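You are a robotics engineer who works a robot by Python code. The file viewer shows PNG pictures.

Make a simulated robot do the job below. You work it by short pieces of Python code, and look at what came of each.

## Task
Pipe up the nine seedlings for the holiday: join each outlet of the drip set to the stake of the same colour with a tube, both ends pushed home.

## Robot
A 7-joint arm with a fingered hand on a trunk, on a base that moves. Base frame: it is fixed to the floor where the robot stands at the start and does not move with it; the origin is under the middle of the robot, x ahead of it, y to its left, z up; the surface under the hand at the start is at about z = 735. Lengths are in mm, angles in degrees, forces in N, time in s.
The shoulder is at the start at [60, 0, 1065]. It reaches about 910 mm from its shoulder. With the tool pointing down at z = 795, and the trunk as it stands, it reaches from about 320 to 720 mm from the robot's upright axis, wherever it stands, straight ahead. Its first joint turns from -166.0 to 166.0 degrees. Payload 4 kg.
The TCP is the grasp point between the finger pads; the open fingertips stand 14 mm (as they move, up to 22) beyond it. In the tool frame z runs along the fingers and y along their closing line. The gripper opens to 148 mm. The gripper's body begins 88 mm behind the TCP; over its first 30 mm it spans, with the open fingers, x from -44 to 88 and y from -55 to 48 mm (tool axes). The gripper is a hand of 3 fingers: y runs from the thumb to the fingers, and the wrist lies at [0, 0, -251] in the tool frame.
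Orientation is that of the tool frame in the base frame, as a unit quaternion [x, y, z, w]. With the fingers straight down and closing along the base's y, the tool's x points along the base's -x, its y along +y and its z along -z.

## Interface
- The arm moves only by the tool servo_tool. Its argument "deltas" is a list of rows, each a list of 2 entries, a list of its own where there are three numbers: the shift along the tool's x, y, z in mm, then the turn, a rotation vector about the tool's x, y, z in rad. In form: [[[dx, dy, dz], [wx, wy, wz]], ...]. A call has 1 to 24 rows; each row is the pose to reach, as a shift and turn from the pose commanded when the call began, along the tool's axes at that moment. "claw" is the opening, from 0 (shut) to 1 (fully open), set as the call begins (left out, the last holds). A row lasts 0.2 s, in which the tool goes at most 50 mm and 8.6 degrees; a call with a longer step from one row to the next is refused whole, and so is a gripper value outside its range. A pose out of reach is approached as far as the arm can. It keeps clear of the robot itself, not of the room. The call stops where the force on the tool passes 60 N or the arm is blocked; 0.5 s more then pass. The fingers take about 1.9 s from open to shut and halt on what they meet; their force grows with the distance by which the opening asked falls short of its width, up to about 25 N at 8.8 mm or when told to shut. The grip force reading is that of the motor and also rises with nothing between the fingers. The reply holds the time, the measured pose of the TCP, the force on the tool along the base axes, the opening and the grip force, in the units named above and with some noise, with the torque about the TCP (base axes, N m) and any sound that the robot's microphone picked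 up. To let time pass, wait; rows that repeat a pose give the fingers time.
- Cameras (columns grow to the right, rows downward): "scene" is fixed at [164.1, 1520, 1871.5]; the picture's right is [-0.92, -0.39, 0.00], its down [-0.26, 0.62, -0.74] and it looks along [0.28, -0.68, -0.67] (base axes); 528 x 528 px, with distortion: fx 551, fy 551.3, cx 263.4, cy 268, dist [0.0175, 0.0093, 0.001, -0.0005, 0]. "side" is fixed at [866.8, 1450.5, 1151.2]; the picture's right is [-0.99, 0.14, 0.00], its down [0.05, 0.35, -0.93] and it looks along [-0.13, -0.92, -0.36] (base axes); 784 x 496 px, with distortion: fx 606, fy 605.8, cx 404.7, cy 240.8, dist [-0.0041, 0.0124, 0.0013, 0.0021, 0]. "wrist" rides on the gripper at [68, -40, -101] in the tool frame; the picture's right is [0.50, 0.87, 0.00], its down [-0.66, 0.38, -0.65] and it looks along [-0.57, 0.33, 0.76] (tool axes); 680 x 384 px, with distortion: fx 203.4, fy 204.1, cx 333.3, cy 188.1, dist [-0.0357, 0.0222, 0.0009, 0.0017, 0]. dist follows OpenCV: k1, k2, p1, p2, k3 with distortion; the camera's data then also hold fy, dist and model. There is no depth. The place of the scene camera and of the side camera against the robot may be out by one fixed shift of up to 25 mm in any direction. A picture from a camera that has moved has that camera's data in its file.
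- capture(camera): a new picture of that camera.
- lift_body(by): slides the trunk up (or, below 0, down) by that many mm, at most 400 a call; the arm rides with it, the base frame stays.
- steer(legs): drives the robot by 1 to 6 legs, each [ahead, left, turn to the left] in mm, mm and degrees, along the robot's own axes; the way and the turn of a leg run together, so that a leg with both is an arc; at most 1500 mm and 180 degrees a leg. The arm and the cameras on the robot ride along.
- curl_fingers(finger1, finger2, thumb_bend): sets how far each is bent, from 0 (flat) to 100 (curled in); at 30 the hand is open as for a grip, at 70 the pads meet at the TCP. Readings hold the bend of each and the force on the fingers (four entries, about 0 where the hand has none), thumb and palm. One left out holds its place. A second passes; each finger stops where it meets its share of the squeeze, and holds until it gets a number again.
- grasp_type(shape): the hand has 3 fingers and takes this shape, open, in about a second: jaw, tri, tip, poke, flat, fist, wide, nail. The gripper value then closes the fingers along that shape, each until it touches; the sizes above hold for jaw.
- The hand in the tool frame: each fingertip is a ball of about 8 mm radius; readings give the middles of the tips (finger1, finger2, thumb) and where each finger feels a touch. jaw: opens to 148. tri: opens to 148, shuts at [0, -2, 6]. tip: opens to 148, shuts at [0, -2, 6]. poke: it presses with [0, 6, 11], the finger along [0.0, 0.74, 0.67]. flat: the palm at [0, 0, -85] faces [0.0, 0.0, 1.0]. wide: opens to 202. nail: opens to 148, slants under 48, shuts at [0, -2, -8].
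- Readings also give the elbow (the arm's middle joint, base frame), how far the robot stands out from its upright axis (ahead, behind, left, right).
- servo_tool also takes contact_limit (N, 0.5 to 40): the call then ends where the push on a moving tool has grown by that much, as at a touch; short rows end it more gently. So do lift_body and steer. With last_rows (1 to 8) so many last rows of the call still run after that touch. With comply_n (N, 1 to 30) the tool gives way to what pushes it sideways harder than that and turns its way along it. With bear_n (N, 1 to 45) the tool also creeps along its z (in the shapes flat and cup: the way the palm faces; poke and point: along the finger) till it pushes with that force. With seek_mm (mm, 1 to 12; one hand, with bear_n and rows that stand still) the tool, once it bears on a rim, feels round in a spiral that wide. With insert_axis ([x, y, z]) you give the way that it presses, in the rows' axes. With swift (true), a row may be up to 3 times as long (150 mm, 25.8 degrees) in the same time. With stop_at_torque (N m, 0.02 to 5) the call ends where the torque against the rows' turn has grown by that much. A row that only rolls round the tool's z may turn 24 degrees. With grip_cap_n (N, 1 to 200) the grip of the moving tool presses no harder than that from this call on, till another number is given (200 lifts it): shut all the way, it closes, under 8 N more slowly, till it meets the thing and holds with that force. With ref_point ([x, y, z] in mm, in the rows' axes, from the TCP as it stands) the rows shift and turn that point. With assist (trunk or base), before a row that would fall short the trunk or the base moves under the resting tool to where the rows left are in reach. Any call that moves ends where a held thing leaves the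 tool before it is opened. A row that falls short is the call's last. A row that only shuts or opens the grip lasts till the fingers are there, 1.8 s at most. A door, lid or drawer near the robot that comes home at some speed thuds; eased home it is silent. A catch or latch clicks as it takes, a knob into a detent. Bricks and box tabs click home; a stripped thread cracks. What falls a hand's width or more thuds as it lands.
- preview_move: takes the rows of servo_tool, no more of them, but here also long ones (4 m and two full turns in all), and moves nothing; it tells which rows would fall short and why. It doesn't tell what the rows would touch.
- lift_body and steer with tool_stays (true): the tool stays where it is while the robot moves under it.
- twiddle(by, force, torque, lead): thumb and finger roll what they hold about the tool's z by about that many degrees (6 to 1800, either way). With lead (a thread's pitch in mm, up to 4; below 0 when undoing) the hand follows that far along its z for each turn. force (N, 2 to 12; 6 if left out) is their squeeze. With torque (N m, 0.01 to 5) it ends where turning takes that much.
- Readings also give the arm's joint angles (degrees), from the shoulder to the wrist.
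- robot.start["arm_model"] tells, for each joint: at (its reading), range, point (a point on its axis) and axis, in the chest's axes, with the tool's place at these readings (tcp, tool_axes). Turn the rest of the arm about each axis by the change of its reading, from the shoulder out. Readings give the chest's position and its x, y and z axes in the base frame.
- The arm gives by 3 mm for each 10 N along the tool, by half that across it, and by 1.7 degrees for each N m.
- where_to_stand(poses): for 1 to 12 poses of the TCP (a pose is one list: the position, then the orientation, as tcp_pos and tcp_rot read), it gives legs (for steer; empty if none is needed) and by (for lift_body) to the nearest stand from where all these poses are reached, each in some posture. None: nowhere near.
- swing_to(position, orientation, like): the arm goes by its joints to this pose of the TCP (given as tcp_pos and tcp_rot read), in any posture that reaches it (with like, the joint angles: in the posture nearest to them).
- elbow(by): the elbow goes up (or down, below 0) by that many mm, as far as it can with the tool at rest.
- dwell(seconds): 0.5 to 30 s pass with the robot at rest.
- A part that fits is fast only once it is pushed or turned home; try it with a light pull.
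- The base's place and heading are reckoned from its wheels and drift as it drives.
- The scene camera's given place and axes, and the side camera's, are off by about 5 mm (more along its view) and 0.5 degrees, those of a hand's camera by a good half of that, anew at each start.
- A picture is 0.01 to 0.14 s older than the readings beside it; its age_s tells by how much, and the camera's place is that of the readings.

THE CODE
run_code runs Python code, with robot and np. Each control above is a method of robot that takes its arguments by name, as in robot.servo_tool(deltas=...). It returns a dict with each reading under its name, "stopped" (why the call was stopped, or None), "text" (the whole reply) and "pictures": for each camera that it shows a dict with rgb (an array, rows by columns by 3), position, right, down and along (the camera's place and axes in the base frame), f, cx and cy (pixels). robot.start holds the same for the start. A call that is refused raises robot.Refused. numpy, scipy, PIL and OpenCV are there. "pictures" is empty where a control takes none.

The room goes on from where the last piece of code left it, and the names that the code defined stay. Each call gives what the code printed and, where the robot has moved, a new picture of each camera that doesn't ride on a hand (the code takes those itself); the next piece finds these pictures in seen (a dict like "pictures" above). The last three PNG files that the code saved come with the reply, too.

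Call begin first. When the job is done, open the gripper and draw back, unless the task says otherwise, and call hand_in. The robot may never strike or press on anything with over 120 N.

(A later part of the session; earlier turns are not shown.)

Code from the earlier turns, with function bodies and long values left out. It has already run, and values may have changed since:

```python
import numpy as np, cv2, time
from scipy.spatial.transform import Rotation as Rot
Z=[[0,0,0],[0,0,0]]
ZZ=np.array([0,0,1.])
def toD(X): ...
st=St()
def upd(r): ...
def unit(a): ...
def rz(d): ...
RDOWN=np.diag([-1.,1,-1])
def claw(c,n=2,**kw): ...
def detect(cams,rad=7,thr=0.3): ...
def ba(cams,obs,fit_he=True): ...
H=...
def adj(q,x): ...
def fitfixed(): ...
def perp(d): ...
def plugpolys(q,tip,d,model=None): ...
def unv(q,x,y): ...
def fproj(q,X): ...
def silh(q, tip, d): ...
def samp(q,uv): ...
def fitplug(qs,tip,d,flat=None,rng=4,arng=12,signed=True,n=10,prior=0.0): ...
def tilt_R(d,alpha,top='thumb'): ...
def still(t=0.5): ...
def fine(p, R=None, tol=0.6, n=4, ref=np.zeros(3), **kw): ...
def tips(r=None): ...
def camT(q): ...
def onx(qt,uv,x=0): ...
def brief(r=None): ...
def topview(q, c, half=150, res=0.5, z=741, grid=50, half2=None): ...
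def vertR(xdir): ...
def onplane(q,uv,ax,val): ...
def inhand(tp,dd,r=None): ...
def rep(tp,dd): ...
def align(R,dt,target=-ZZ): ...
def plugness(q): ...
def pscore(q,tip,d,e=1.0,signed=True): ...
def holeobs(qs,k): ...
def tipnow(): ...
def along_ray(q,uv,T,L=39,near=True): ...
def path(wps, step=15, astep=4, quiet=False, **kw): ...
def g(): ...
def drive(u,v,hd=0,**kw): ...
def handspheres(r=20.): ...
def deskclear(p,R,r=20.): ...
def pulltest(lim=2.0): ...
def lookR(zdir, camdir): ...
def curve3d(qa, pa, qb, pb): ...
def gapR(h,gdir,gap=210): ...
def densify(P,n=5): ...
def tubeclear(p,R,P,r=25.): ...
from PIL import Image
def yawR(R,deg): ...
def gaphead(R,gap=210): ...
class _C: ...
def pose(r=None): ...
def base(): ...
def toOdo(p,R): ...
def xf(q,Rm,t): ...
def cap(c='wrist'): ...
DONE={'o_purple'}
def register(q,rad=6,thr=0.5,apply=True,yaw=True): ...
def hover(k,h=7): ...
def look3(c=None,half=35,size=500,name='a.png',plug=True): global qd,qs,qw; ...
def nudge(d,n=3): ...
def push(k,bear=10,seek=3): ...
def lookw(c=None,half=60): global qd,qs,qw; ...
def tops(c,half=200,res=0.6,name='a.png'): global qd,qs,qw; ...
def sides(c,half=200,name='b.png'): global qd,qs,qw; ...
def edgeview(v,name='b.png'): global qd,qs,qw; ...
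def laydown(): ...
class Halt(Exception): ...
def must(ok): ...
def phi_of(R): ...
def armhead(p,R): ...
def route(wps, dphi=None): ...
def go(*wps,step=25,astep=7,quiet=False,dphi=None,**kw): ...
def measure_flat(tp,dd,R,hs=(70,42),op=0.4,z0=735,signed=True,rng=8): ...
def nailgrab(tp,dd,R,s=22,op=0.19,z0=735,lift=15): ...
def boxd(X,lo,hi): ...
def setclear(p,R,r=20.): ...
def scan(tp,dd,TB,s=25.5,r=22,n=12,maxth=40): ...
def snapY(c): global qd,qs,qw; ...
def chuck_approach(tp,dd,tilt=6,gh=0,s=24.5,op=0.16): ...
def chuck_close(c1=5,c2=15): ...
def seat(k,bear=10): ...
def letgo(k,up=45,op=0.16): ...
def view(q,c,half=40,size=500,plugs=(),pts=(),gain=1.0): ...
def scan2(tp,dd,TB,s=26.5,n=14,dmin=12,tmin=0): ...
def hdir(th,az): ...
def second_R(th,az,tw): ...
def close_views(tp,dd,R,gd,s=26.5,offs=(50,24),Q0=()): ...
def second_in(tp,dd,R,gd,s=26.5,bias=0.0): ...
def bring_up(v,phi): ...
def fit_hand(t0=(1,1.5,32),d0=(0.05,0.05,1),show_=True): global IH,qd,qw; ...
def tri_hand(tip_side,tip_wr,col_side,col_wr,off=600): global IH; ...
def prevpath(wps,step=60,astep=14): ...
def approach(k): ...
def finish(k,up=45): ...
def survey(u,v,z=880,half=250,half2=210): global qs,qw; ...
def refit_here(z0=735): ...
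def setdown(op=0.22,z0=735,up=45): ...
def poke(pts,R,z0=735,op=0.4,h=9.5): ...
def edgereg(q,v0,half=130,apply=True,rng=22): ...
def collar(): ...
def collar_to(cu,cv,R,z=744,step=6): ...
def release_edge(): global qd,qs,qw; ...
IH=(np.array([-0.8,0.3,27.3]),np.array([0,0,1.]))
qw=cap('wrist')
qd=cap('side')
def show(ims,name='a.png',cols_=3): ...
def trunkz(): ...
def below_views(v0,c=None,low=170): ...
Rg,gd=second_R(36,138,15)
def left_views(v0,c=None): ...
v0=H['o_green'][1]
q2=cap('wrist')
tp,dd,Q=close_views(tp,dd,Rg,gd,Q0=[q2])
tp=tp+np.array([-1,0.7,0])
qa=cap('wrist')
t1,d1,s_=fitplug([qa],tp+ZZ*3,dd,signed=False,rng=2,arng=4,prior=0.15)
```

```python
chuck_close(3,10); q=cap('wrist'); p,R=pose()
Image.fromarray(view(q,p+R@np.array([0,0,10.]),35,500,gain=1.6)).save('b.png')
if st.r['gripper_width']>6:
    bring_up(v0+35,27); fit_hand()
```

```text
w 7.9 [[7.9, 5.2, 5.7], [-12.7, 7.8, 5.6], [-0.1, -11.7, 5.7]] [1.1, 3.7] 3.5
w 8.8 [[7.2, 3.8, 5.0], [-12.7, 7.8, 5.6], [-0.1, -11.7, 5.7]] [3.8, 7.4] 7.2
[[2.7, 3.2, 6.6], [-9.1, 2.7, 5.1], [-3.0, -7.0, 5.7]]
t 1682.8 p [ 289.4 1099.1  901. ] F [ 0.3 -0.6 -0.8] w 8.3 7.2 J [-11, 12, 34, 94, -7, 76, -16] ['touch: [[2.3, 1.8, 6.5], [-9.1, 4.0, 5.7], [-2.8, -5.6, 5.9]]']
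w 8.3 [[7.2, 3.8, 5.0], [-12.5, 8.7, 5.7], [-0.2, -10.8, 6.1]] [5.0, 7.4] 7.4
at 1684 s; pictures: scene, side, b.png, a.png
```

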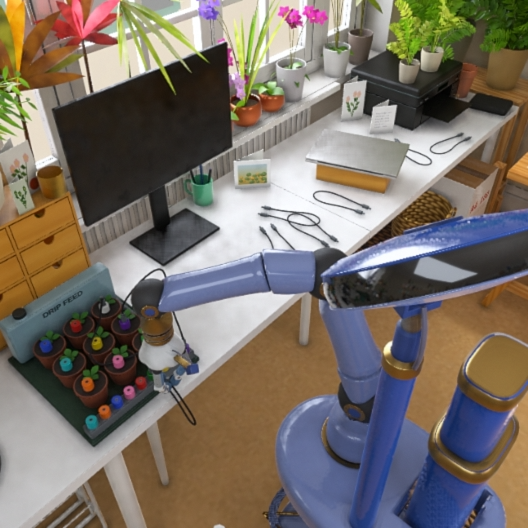

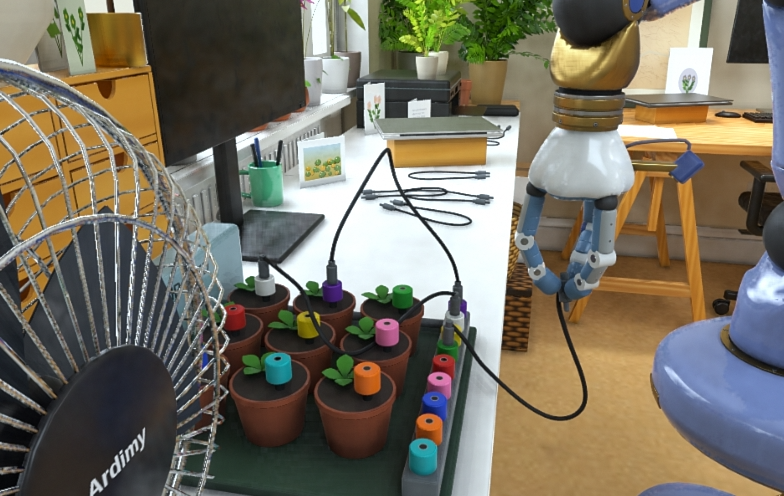

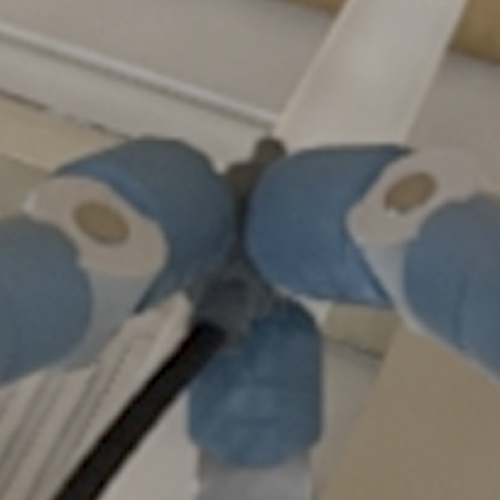

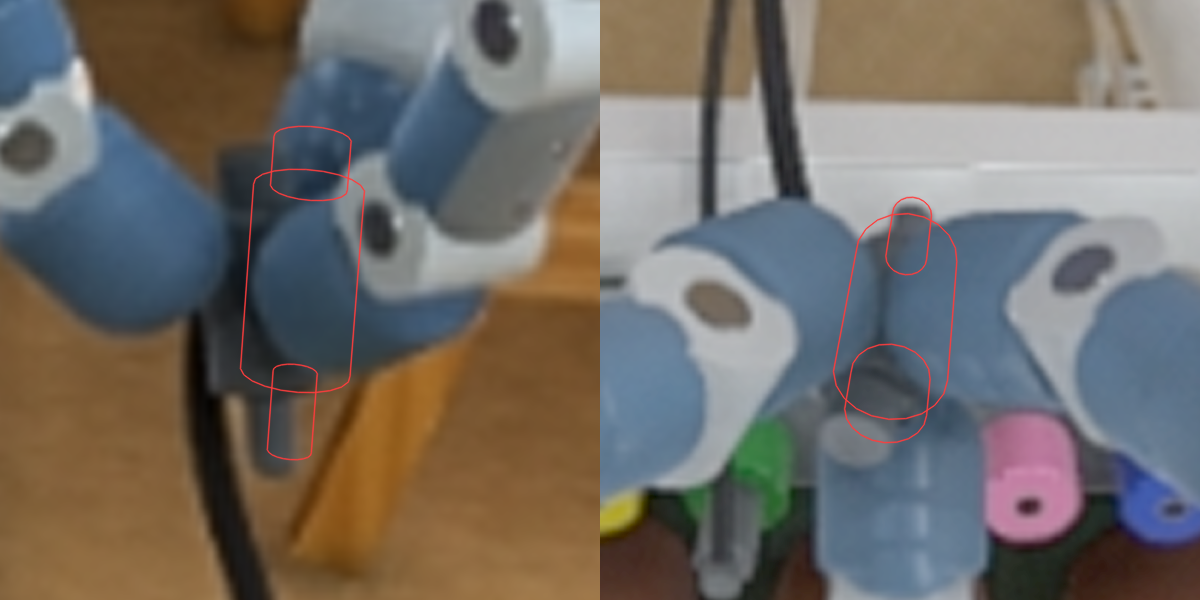

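```python
t,d=tri_hand((272,468),(909,216),(255,157),(858,440)); print(IH)
```

```text
[array([-0.1, -0. ]), array([ 0. , -0.1])] [array([-0.4, -0.5]), array([ 0.3, -0.9])] len 38.6
tip in tool [-0.7  2.1 34.5] dir [0.19, 0.05, 0.98] theta 11 axis at z=6: [-6.1  0.6  6. ] s=29.1
(array([-0.7,  2.1, 34.5]), array([0.2, 0.1, 1. ]))
at 1684 s; pictures: none, as the robot has not moved
```

```python
IH=(np.array([0.6,1.4,32.7]),IH[1])
upd(robot.lift_body(by=165)); brief()
k='s_green'; R9=align(RDOWN@rz(90),IH[1])
go(((330,1030,1110),RDOWN@rz(90)),((440,1020,1090),R9),step=15); g()
go((H[k]+ZZ*70-R9@IH[0],R9),step=12); still()
q=register(cap('wrist'),rad=8); look3(H[k]+ZZ*30,half=70); g()
```

```text
t 1686.0 p [ 289.8 1099.3 1064.2] F [ 0.3 -0.9 -0.6] w 8.0 7.4 J [-9, 13, 36, 93, -8, 76, -16] ['touch: [[2.4, 2.5, 6.6], [-8.5, 3.8, 5.8], [-1.1, -5.6, 6.2]]']
t 1690.2 p [ 438.  1018.7 1090.6] F [ 0.1 -0.1  0.2] w 8.0 7.3 J [-15, 35, 21, 56, -19, 100, 32] ['touch: [[1.7, 1.9, 6.9], [-9.3, 3.8, 6.5], [-1.5, -5.8, 6.5]]']
w 8.0 [[7.2, 3.8, 5.0], [-12.5, 8.7, 5.7], [-0.2, -11.9, 6.6]] [4.8, 6.7] 6.3
t 1693.3 p [ 473.5 1031.   939.4] F [-0.1  0.2  0.3] w 8.0 7.1 J [-15, 44, 19, 66, -21, 80, 36] ['touch: [[1.6, 1.6, 5.5], [-9.7, 3.4, 6.4], [-2.0, -5.7, 5.7]]']
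reg [('s_green', [0.5, -1.0]), ('s_yellow', [1.0, -1.2]), ('s_red', [-1.2, -2.0])]
shift [ 0.4 -1.3] yaw -0.04 n 3
w 8.0 [[7.2, 3.8, 5.0], [-12.5, 8.7, 5.7], [-0.2, -11.9, 6.6]] [4.7, 6.7] 6.3
at 1694 s; pictures: scene, side, a.png
```

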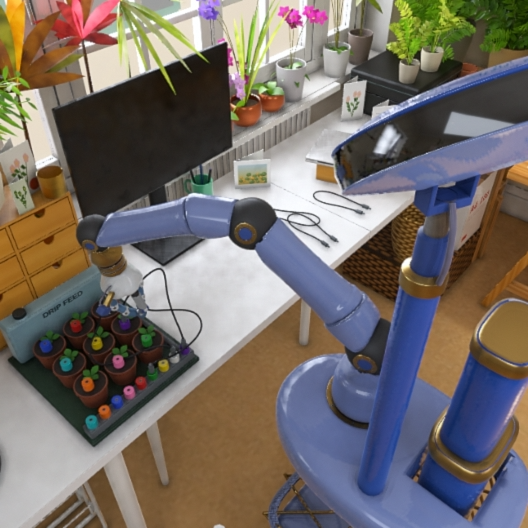

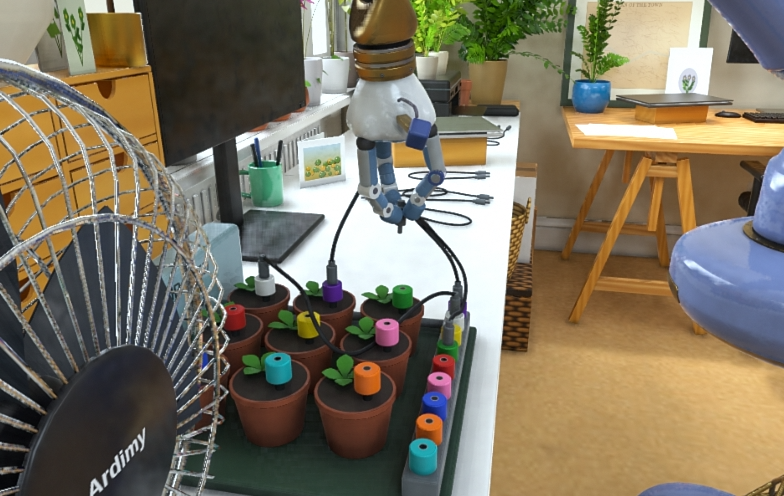

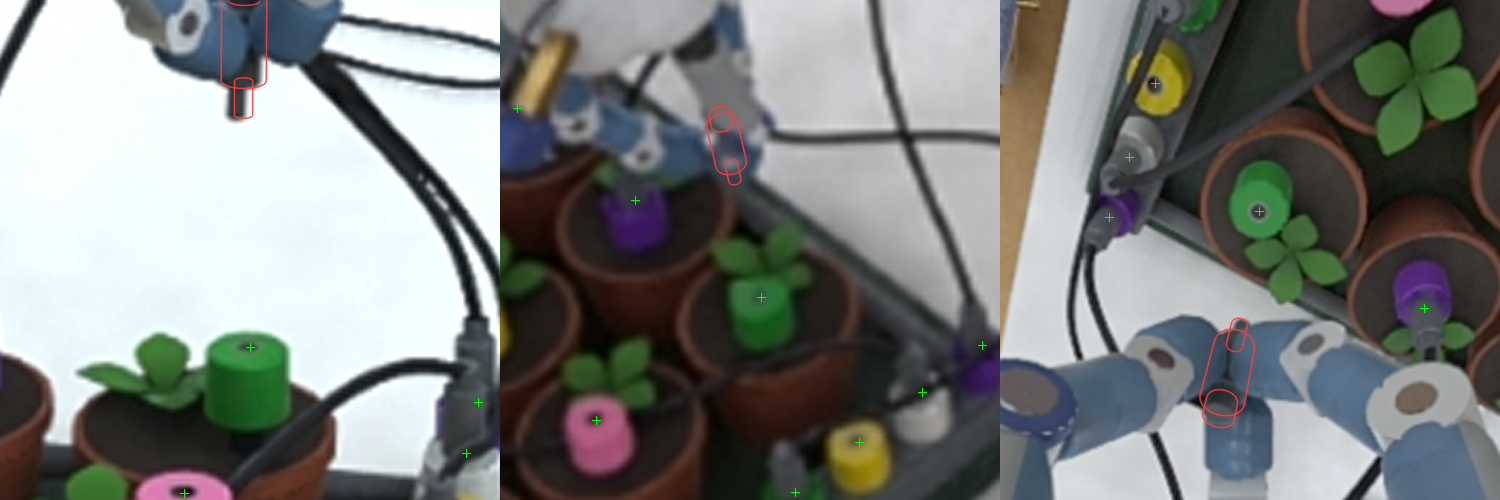

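```python
approach(k)
```

```text
reg [('s_green', [-0.8, -0.2]), ('s_pink', [-0.8, 0.2]), ('s_yellow', [-0.5, -1.0]), ('s_red', [-2.2, -1.2])]
shift [-0.8 -0.2] yaw -0.12 n 4
hover err [-0.6  0.1 -0.5]
w 8.3 [[6.9, 4.4, 4.7], [-12.5, 8.7, 5.7], [0.1, -11.2, 5.9]] [5.0, 7.6] 6.9
at 1701 s; pictures: scene, side, a.png
```

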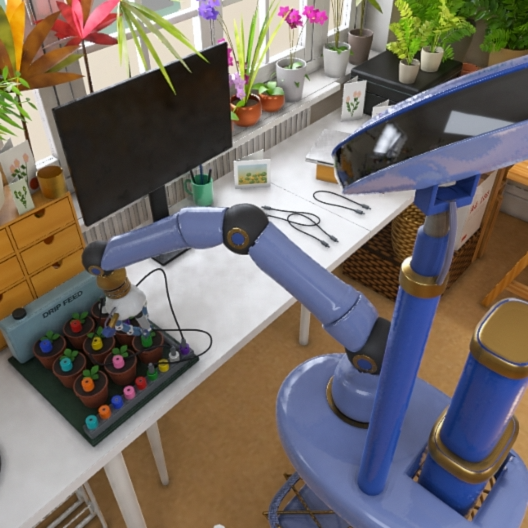

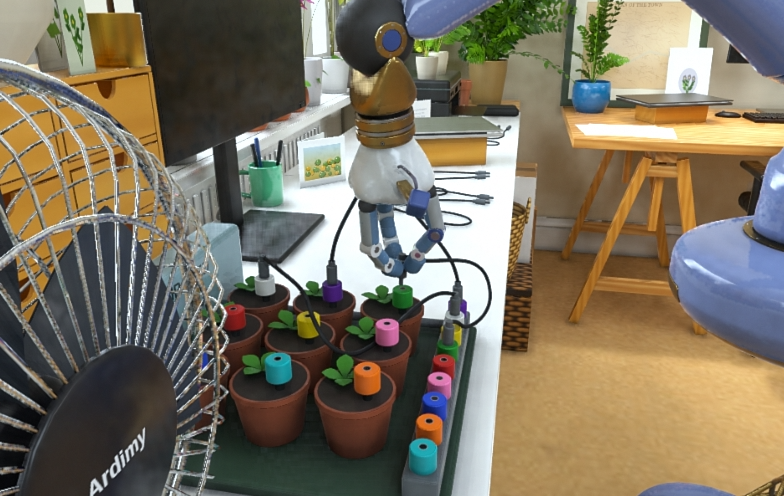

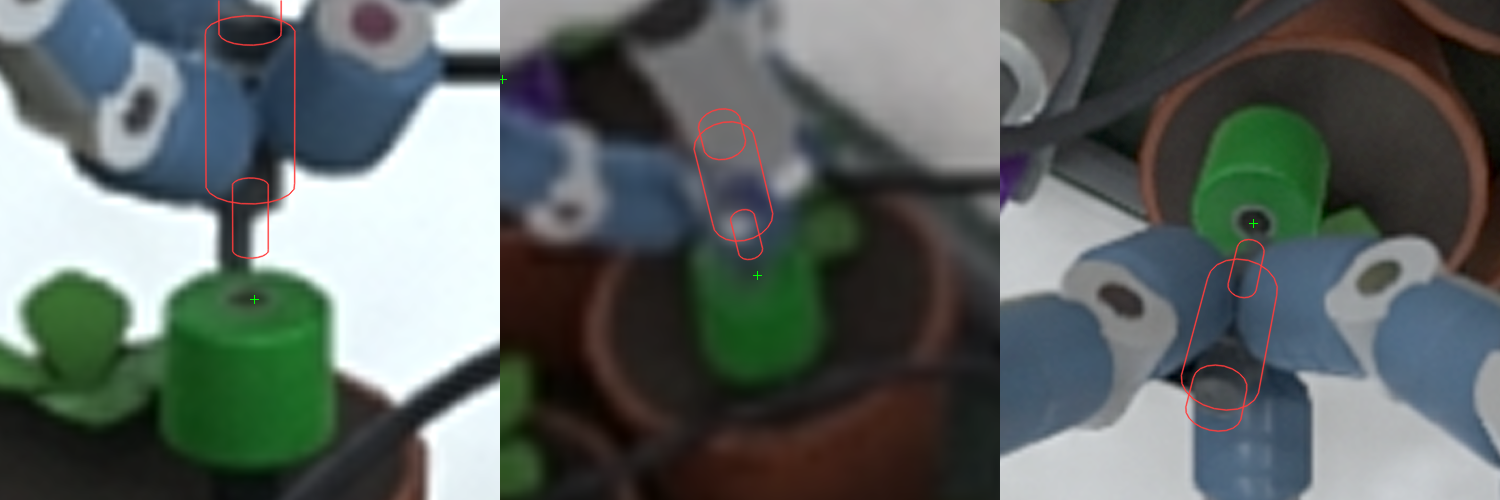

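```python
p,R=pose(); sr=np.array(qd['right'])
IH=(IH[0]+R.T@(-sr*1.6-ZZ*2),IH[1]); claw(0.0,n=3,grip_cap_n=14); g()
hover(k); look3()
```

```text
w 7.4 [[7.3, 3.0, 4.8], [-12.0, 7.7, 6.1], [0.1, -11.2, 5.9]] [6.6, 9.4] 9.2
hover err [ 0.  -1.  -1.1]
at 1705 s; pictures: scene, side, a.png
```

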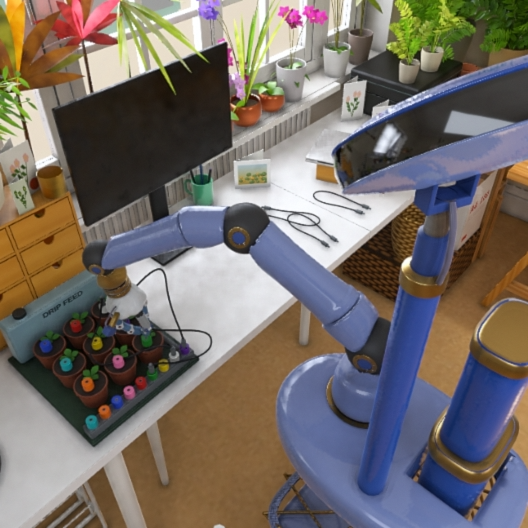

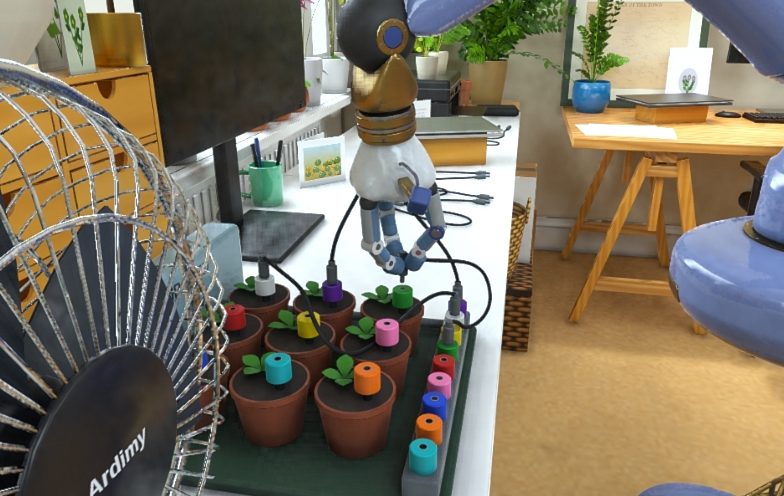

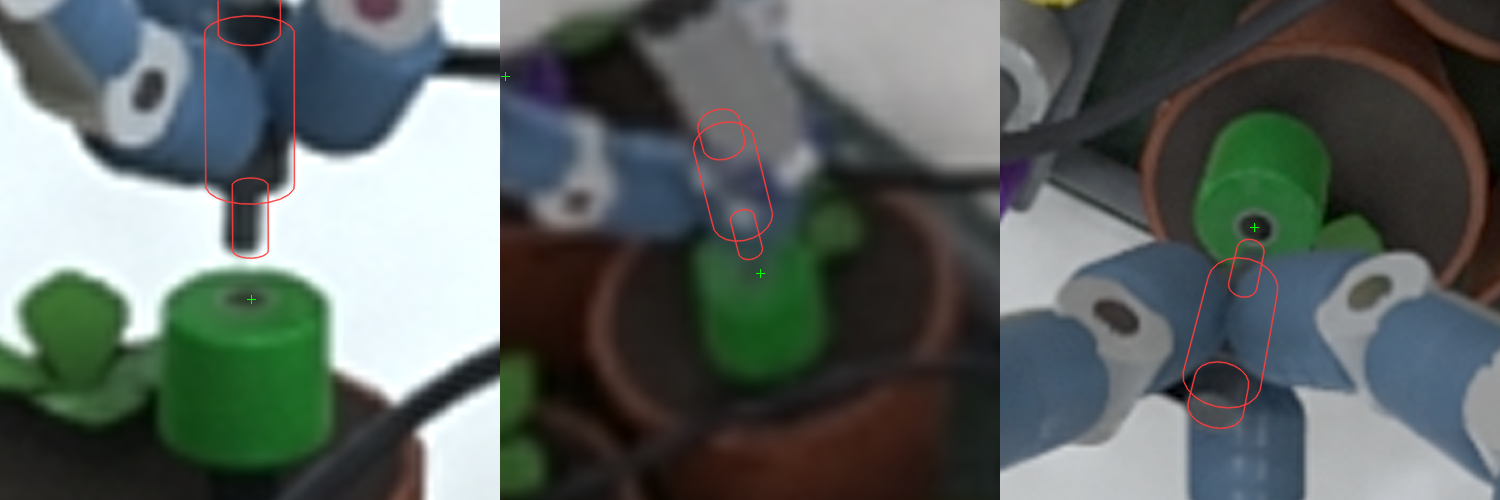

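```python
finish(k)
```

```text
touch: tip rel [1.1 1.6 0.1] stopped in row 12: the force on the tool changed by as much as was asked; the commanded pose now lies on the row's line, as far along as the tool got [-0.7 -0.4  0.5] None
w 7.9 [[5.5, 3.1, 3.7], [-12.0, 7.7, 6.1], [0.1, -11.2, 5.9]] [10.7, 14.4] 13.6
seek: tip rel [ 1.6  2.2 -7.2]
t 1711.8 p [ 472.1 1034.   864.9] F [-0.5  0.3  5. ] w 8.0 13.7 J [-15, 49, 19, 70, -23, 72, 39] ['touch: [[0.6, 0.4, 5.4], [-8.8, 4.9, 4.1], [-1.6, -5.3, 5.8]]', 'the tool went since the first touch: [-0.5, 0.5, -6.8]', 'stopped in row 6: it sank and bears again, or is held from two sides; the commanded pose is now the measured o']
w 8.0 [[5.5, 3.1, 3.7], [-12.0, 7.7, 6.1], [0.1, -11.2, 5.9]] [10.5, 14.8] 13.6
heard None
NO SNAP
at 1712 s; pictures: scene, side, a.png
```

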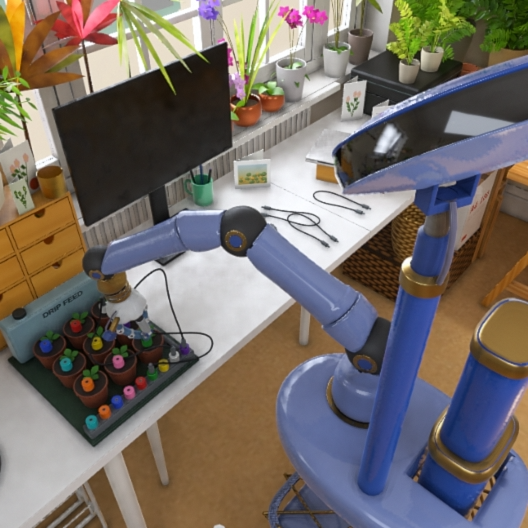

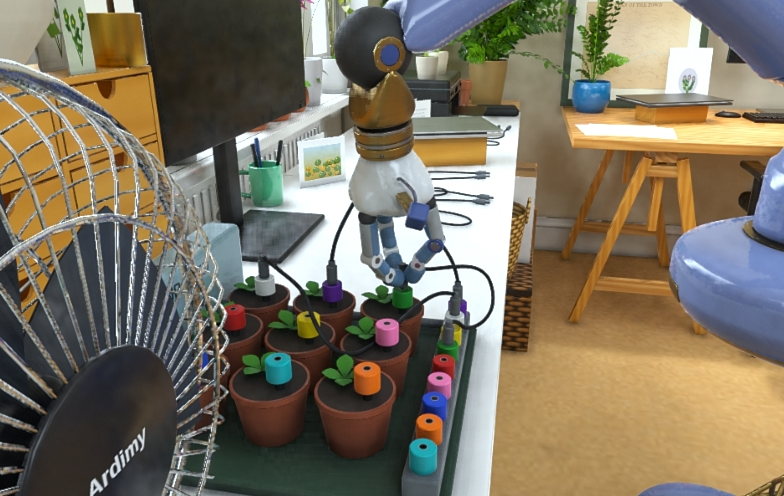

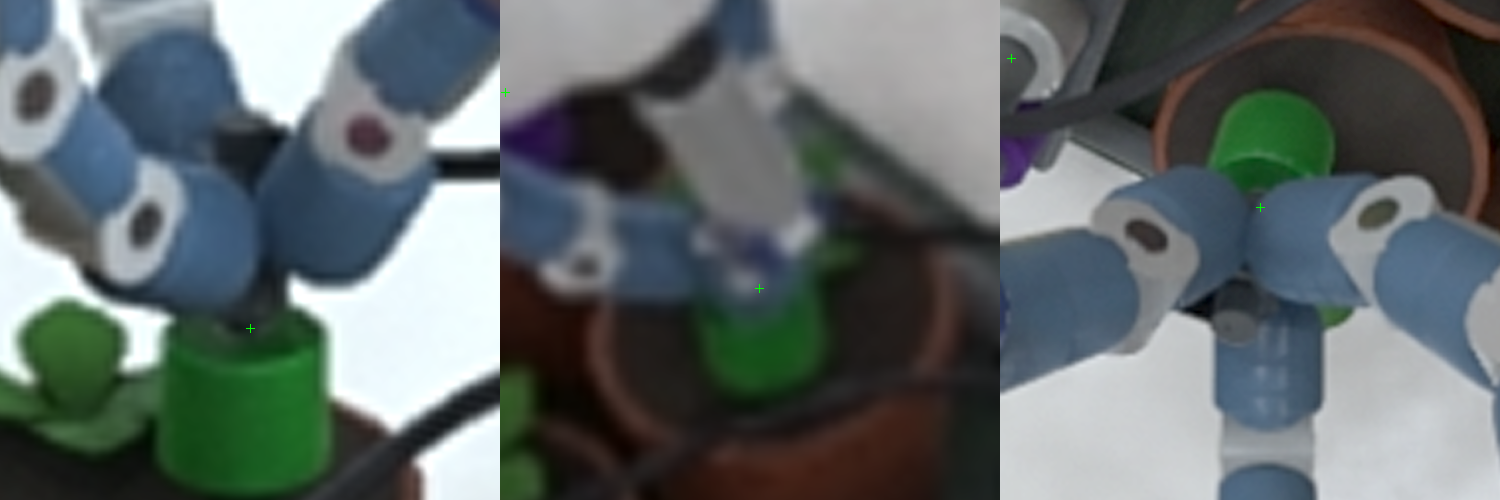

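```python
t=H[k]-ZZ*7.5
show([view(q,H[k]+ZZ*12,30,600,plugs=[(t,-ZZ)],gain=1.4) for q in (qd,qw)],'a.png')
```

```text
at 1712 s; pictures: a.png
```

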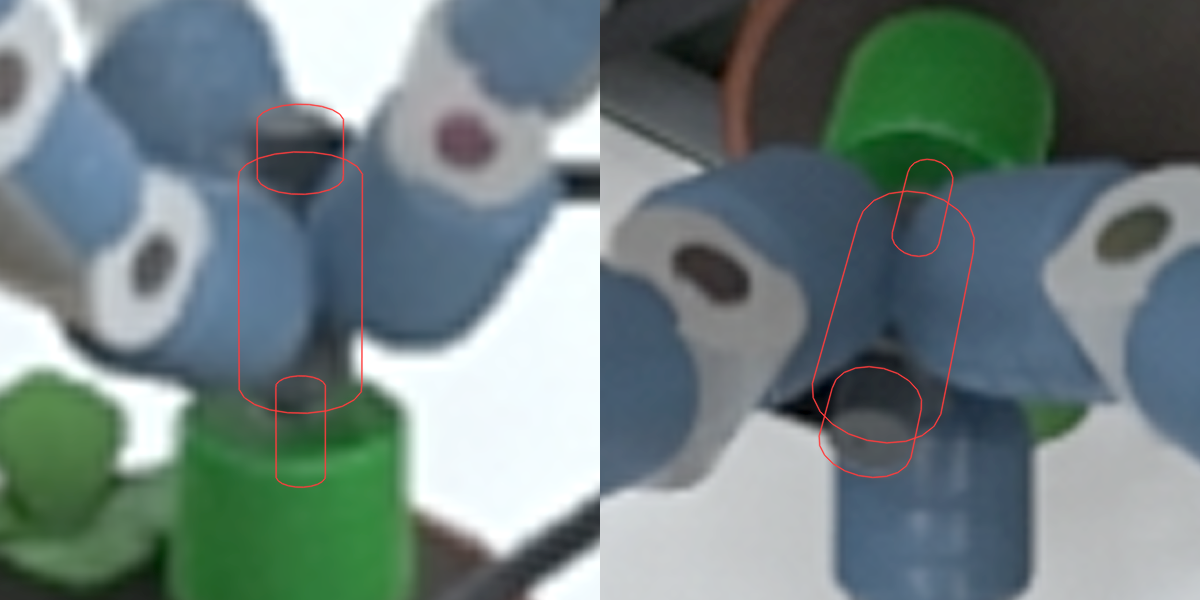

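```python
def press(k,bear=13,n=8):
    p0,R0=pose()
    r=upd(robot.servo_tool(deltas=[Z]*n,bear_n=bear,insert_axis=[float(x) for x in R0.T@-ZZ]))
    print('press: tip rel',tipnow()-H[k]); brief(); g(); return r.get('heard')
try:
    h=press(k,12)
except robot.Refused as e:
    print(e); p0,R0=pose()
    r=upd(robot.servo_tool(deltas=[Z]*6,bear_n=13,seek_mm=1,insert_axis=[float(x) for x in R0.T@-ZZ])); print(tipnow()-H[k]); brief(); h=r.get('heard')
print(h)
```

```text
press: tip rel [  0.4   2.1 -12.6]
t 1714.4 p [ 470.8 1034.   859.5] F [-0.6  0.1  8.5] w 9.1 13.6 J [-15, 50, 19, 70, -23, 72, 39] ['touch: [[0.1, 0.8, 4.8], [-9.7, 5.4, 4.6], [-2.3, -5.5, 5.1]]', 'heard: snap']
w 9.1 [[4.7, 3.1, 4.3], [-13.2, 8.3, 4.9], [-0.1, -10.8, 5.0]] [11.4, 16.3] 14.8
snap
at 1714 s; pictures: scene, side
```

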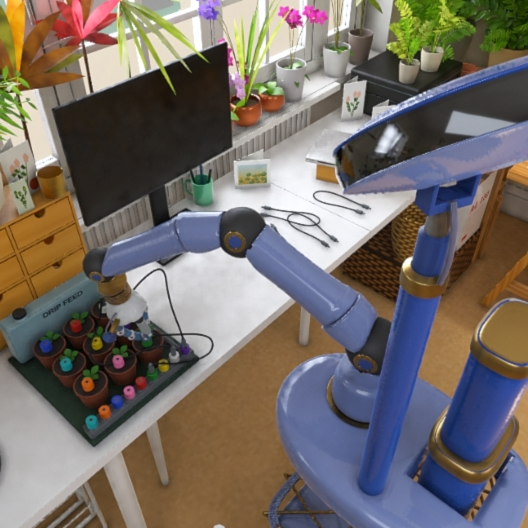

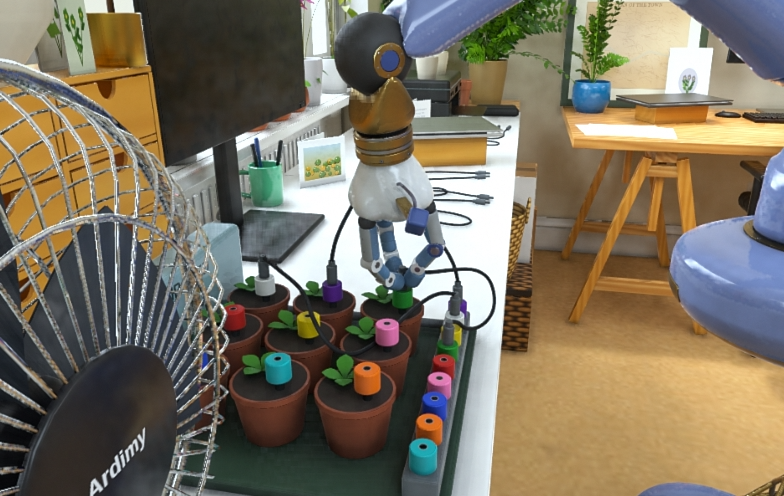

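```python
def finish(k,up=45):
    h=seat(k)
    if not(h and 'snap' in str(h)) and tipnow()[2]-H[k][2]<-4.5:
        h=press(k,12); print('heard',h)
    if h and 'snap' in str(h):
        if pulltest(): letgo(k,up)
        else: print('PULL FAILED')
    else: print('NO SNAP')
    look3(H[k]+ZZ*12,plug=False)
if pulltest(): letgo(k,60)
look3(H[k]+ZZ*12,half=50,plug=False)
```

```text
pull [(859.7, 6.5), (859.7, 6.2), (859.8, 6.6), (860.4, 3.9), (860.4, 3.4), (860.8, 1.6), (860.8, 1.3), (860.9, 0.9), (860.4, -1.3), (860.5, -1.7)] None
at 1726 s; pictures: scene, side, a.png
```

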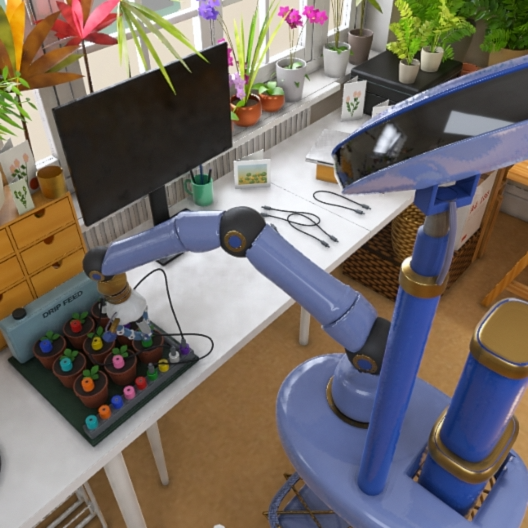

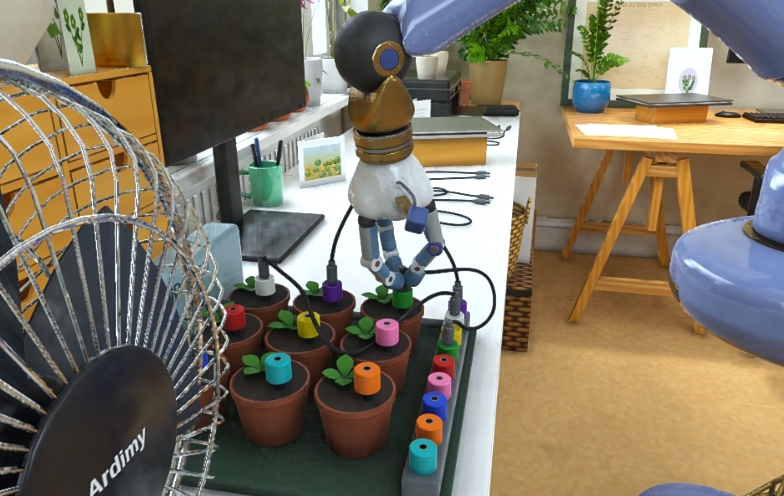

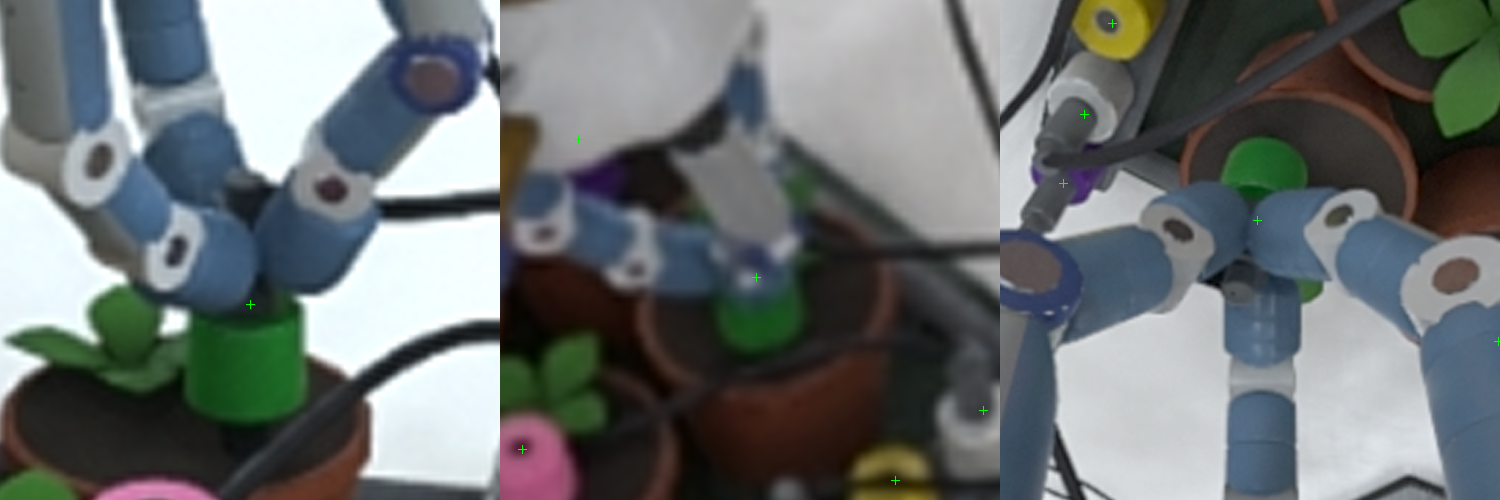

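```python
def pulltest(lim=2.0):
    out=[]; F=toD(st.r.get('mean force',st.r['contact_force']))[2]
    for i in range(14):
        p0,R0=pose()
        r=upd(robot.servo_tool(deltas=[[[float(x) for x in R0.T@ZZ*(1.2 if F>3 else 0.6)],[0,0,0]]]*3))
        F=toD(r.get('mean force',r['contact_force']))[2]; out.append((round(pose()[0][2],1),round(F,1)))
        if F<-lim: break
    print('pull',[(float(a),float(b)) for a,b in out],r.get('heard')); return F<-lim
if pulltest(): letgo(k,60)
look3(H[k]+ZZ*12,half=60,plug=False); print(DONE)
```

```text
pull [(860.6, -4.3)] None
{'s_white', 's_green', 'o_purple', 'o_white', 's_purple', 'o_green'}
at 1732 s; pictures: scene, side, a.png
```

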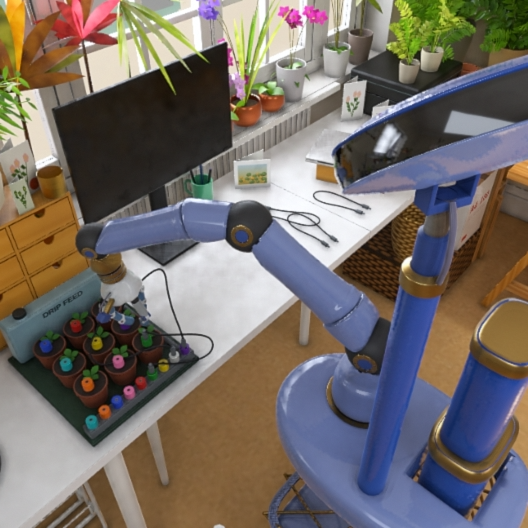

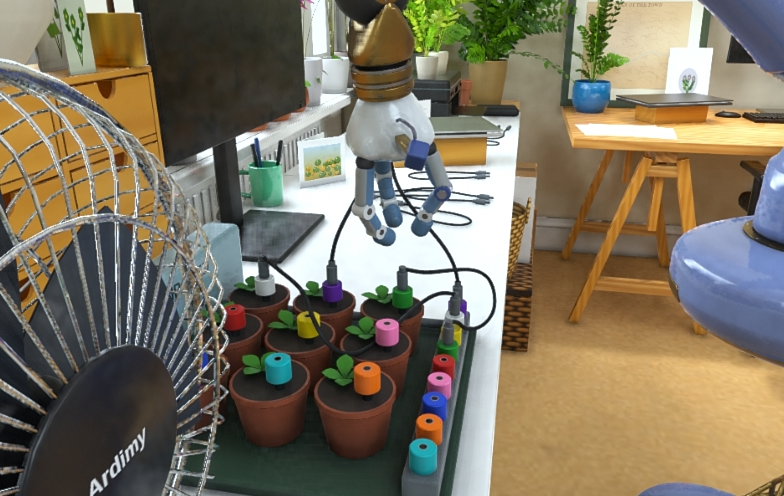

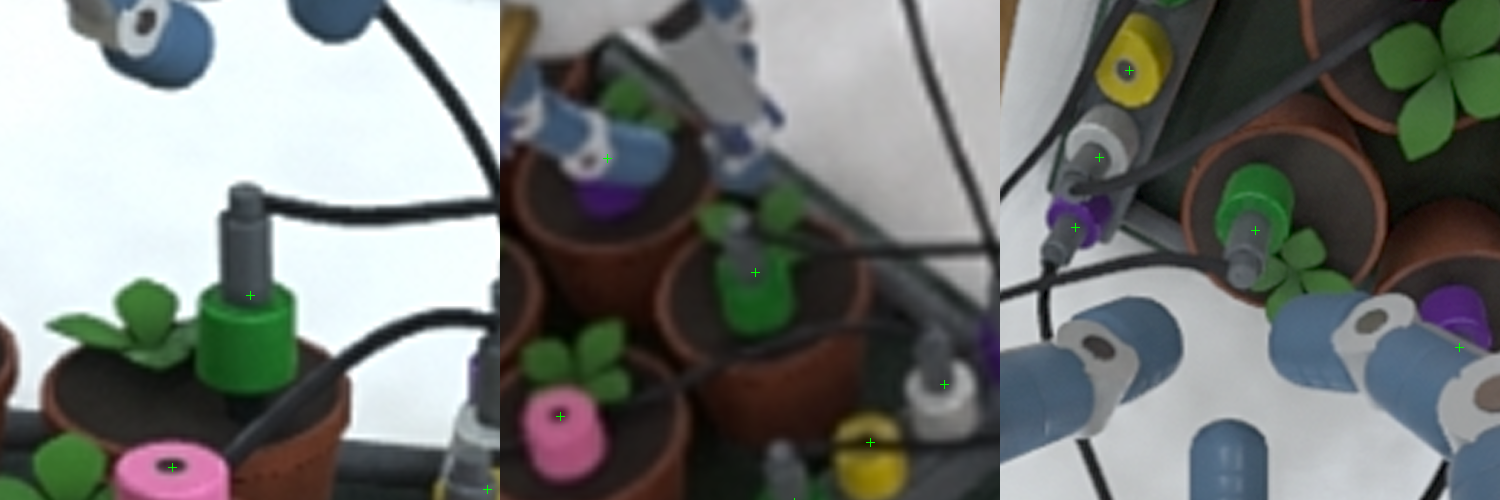

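```python
p,R=pose(); go(((450,1040,1060),RDOWN@rz(90)),((310,900,1040),RDOWN@rz(0)),step=25)
drive(-35,440)
survey(520,400,z=900,half=260)
```

```text
t 1736.0 p [ 311.1  900.7 1039.8] F [-0.2 -0.2 -0.5] w 25.1 0.1 J [18, -1, 30, 112, 1, 69, -78] []
base [-39.6 445.    1.3] t 1738.8 p [ 359.6  522.9 1039.1] F [-0.   0.9  0. ] w 25.1 0.1 J [18, -1, 30, 112, 0, 69, -78] []
t 1743.1 p [518.3 399.5 900.1] F [-0.7 -0.9 -1.1] w 147.6 0.0 J [16, 42, 17, 77, -12, 74, -56] []
at 1744 s; pictures: scene, side, b.png
```

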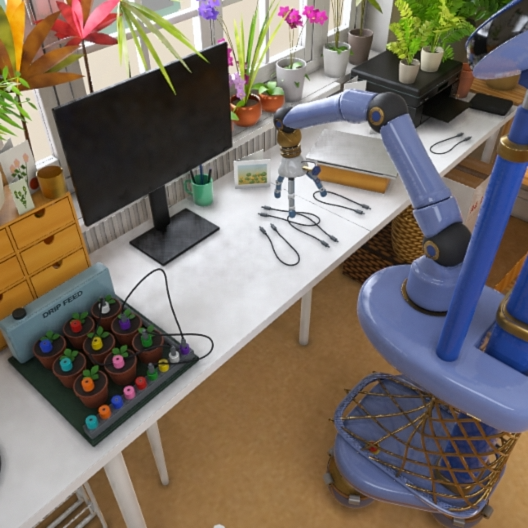

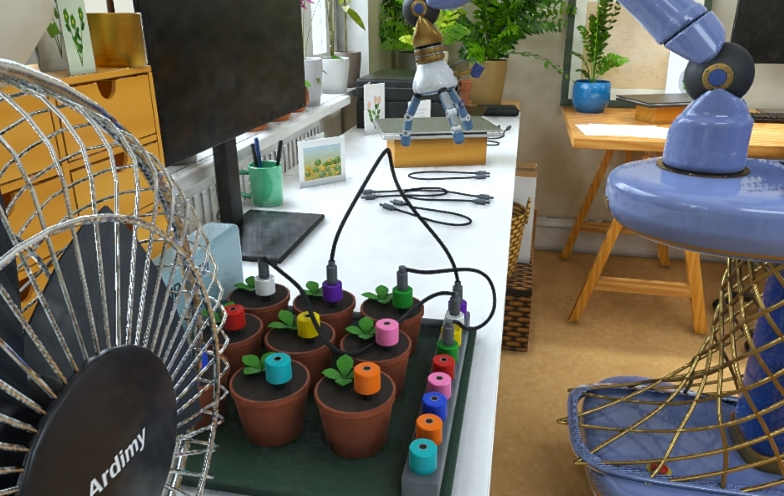

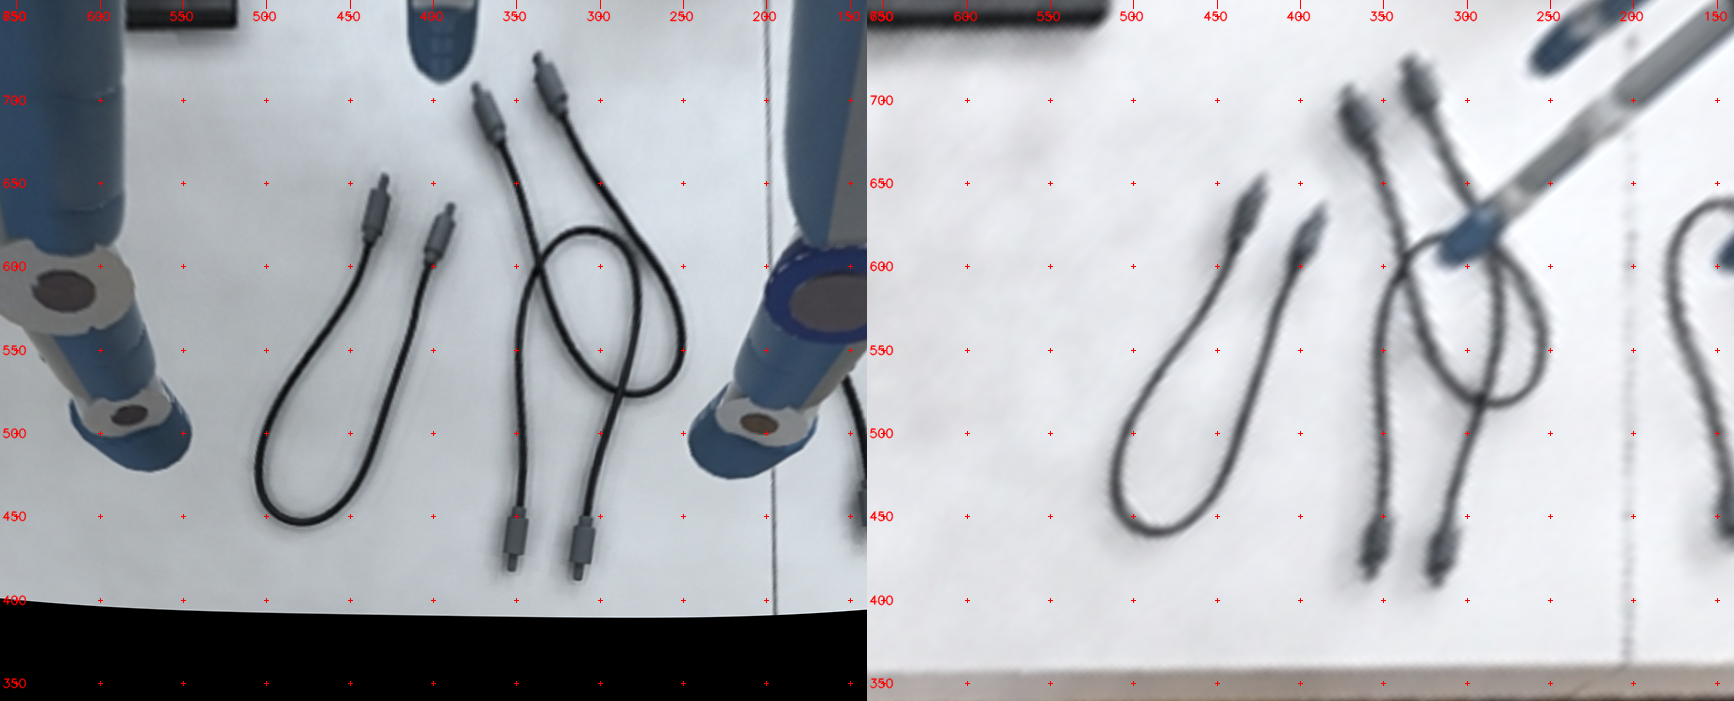

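```python
tpA=np.array([637.,389,742]); ddA=unit([0.94,-0.33,0])
Rm=vertR((np.cos(np.radians(80)),np.sin(np.radians(80)),0)); print(phi_of(Rm))
tp,dd,s_=measure_flat(tpA,ddA,Rm,hs=(80,48))
```

```text
100.00000000000001
[638.1 392.  742. ] [0.935, -0.355, 0.0] 4.83
[638.  390.8 742. ] [0.936, -0.353, 0.0] 4.55
at 1750 s; pictures: scene, side, a.png
```

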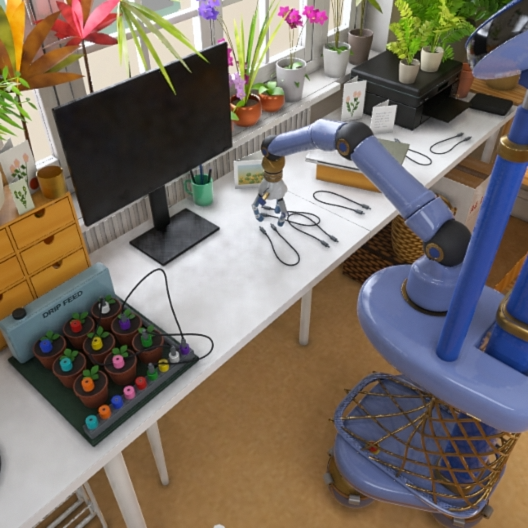

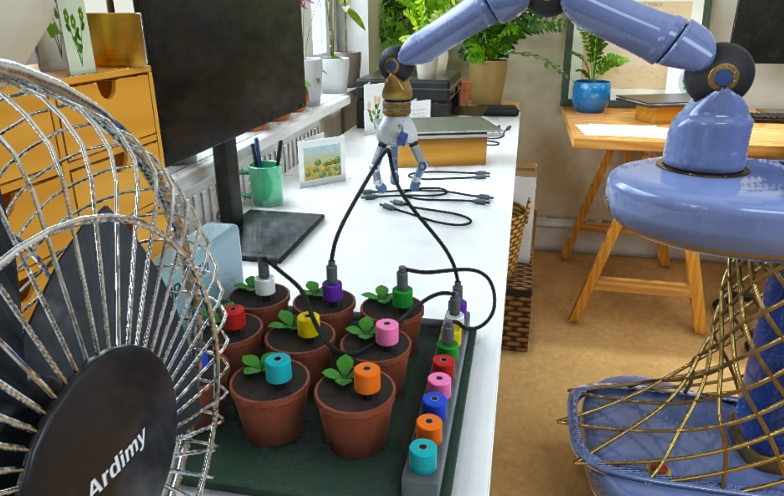

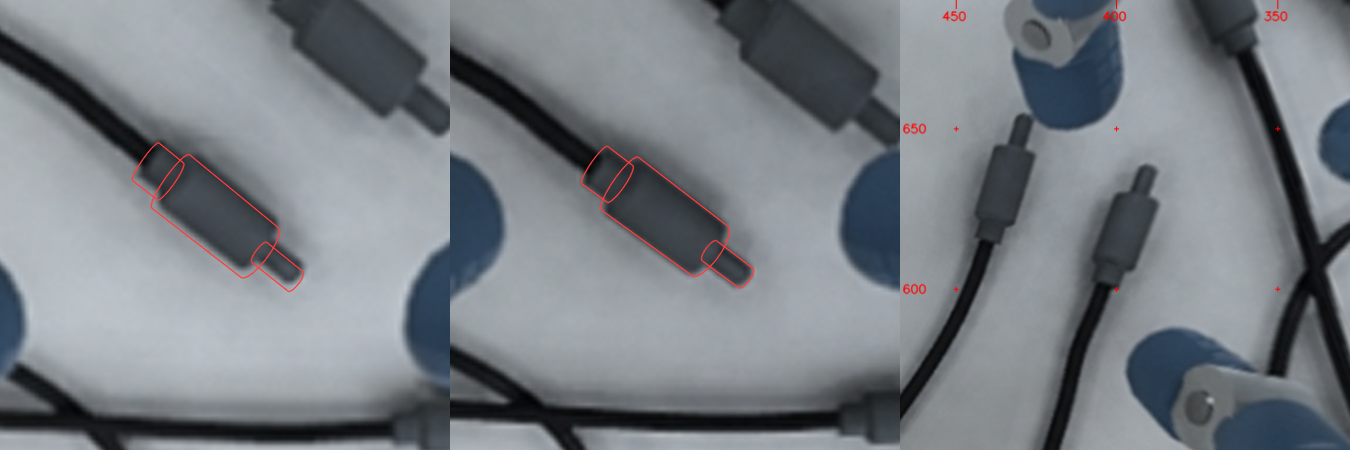

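```python
def az(a): return np.array([np.cos(np.radians(a)),np.sin(np.radians(a)),0.])
def azof(d): return float(np.degrees(np.arctan2(d[1],d[0])))
def kink(tp,dd,sense,total=82,yaz=None,r=26,op=0.7,tilt=8,h=11.5,gap=4):
    a0=azof(dd); c=tp-dd*39
    pts=[]
    for i,f in enumerate(np.r_[0,np.linspace(0.05,1,7)]):
        a=a0+sense*total*f; off=14.5+(gap if i==0 else 0)
        pts.append((c+az(a)*r-az(a+sense*90)*off)[:2])
    if yaz is None: yaz=a0+sense*(90+total*0.3)
    R=vertR(az(yaz+90)); R=R@Rot.from_rotvec([np.radians(tilt),0,0]).as_matrix()
    if (R@np.array([0,-1,0.]))[2]>0: R=vertR(az(yaz+90))@Rot.from_rotvec([-np.radians(tilt),0,0]).as_matrix()
    print('phi',phi_of(R),'y',R[:,1],np.round(pts,0).tolist())
    poke(pts,R,op=op,h=h)
    return c+az(a0+sense*total)*39,az(a0+sense*total)
t1,d1=kink(tp,dd,-1)
tp,dd,s_=measure_flat(t1,d1,Rm,hs=(70,45))
```

```text
phi -134.75680677492446 y [-0.7 -0.7  0.1] [[632.0, 413.0], [631.0, 407.0], [631.0, 400.0], [629.0, 394.0], [626.0, 388.0], [622.0, 383.0], [616.0, 379.0], [610.0, 376.0]]
thumb [ -0.5 -60.1   6.1]
down [-0.5 -0.8 -1.3]
[586.5 370.6 742. ] [-0.312, -0.95, 0.0] 1.26
[586.5 371.3 742. ] [-0.286, -0.958, 0.0] 1.14
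at 1772 s; pictures: scene, side, a.png
```

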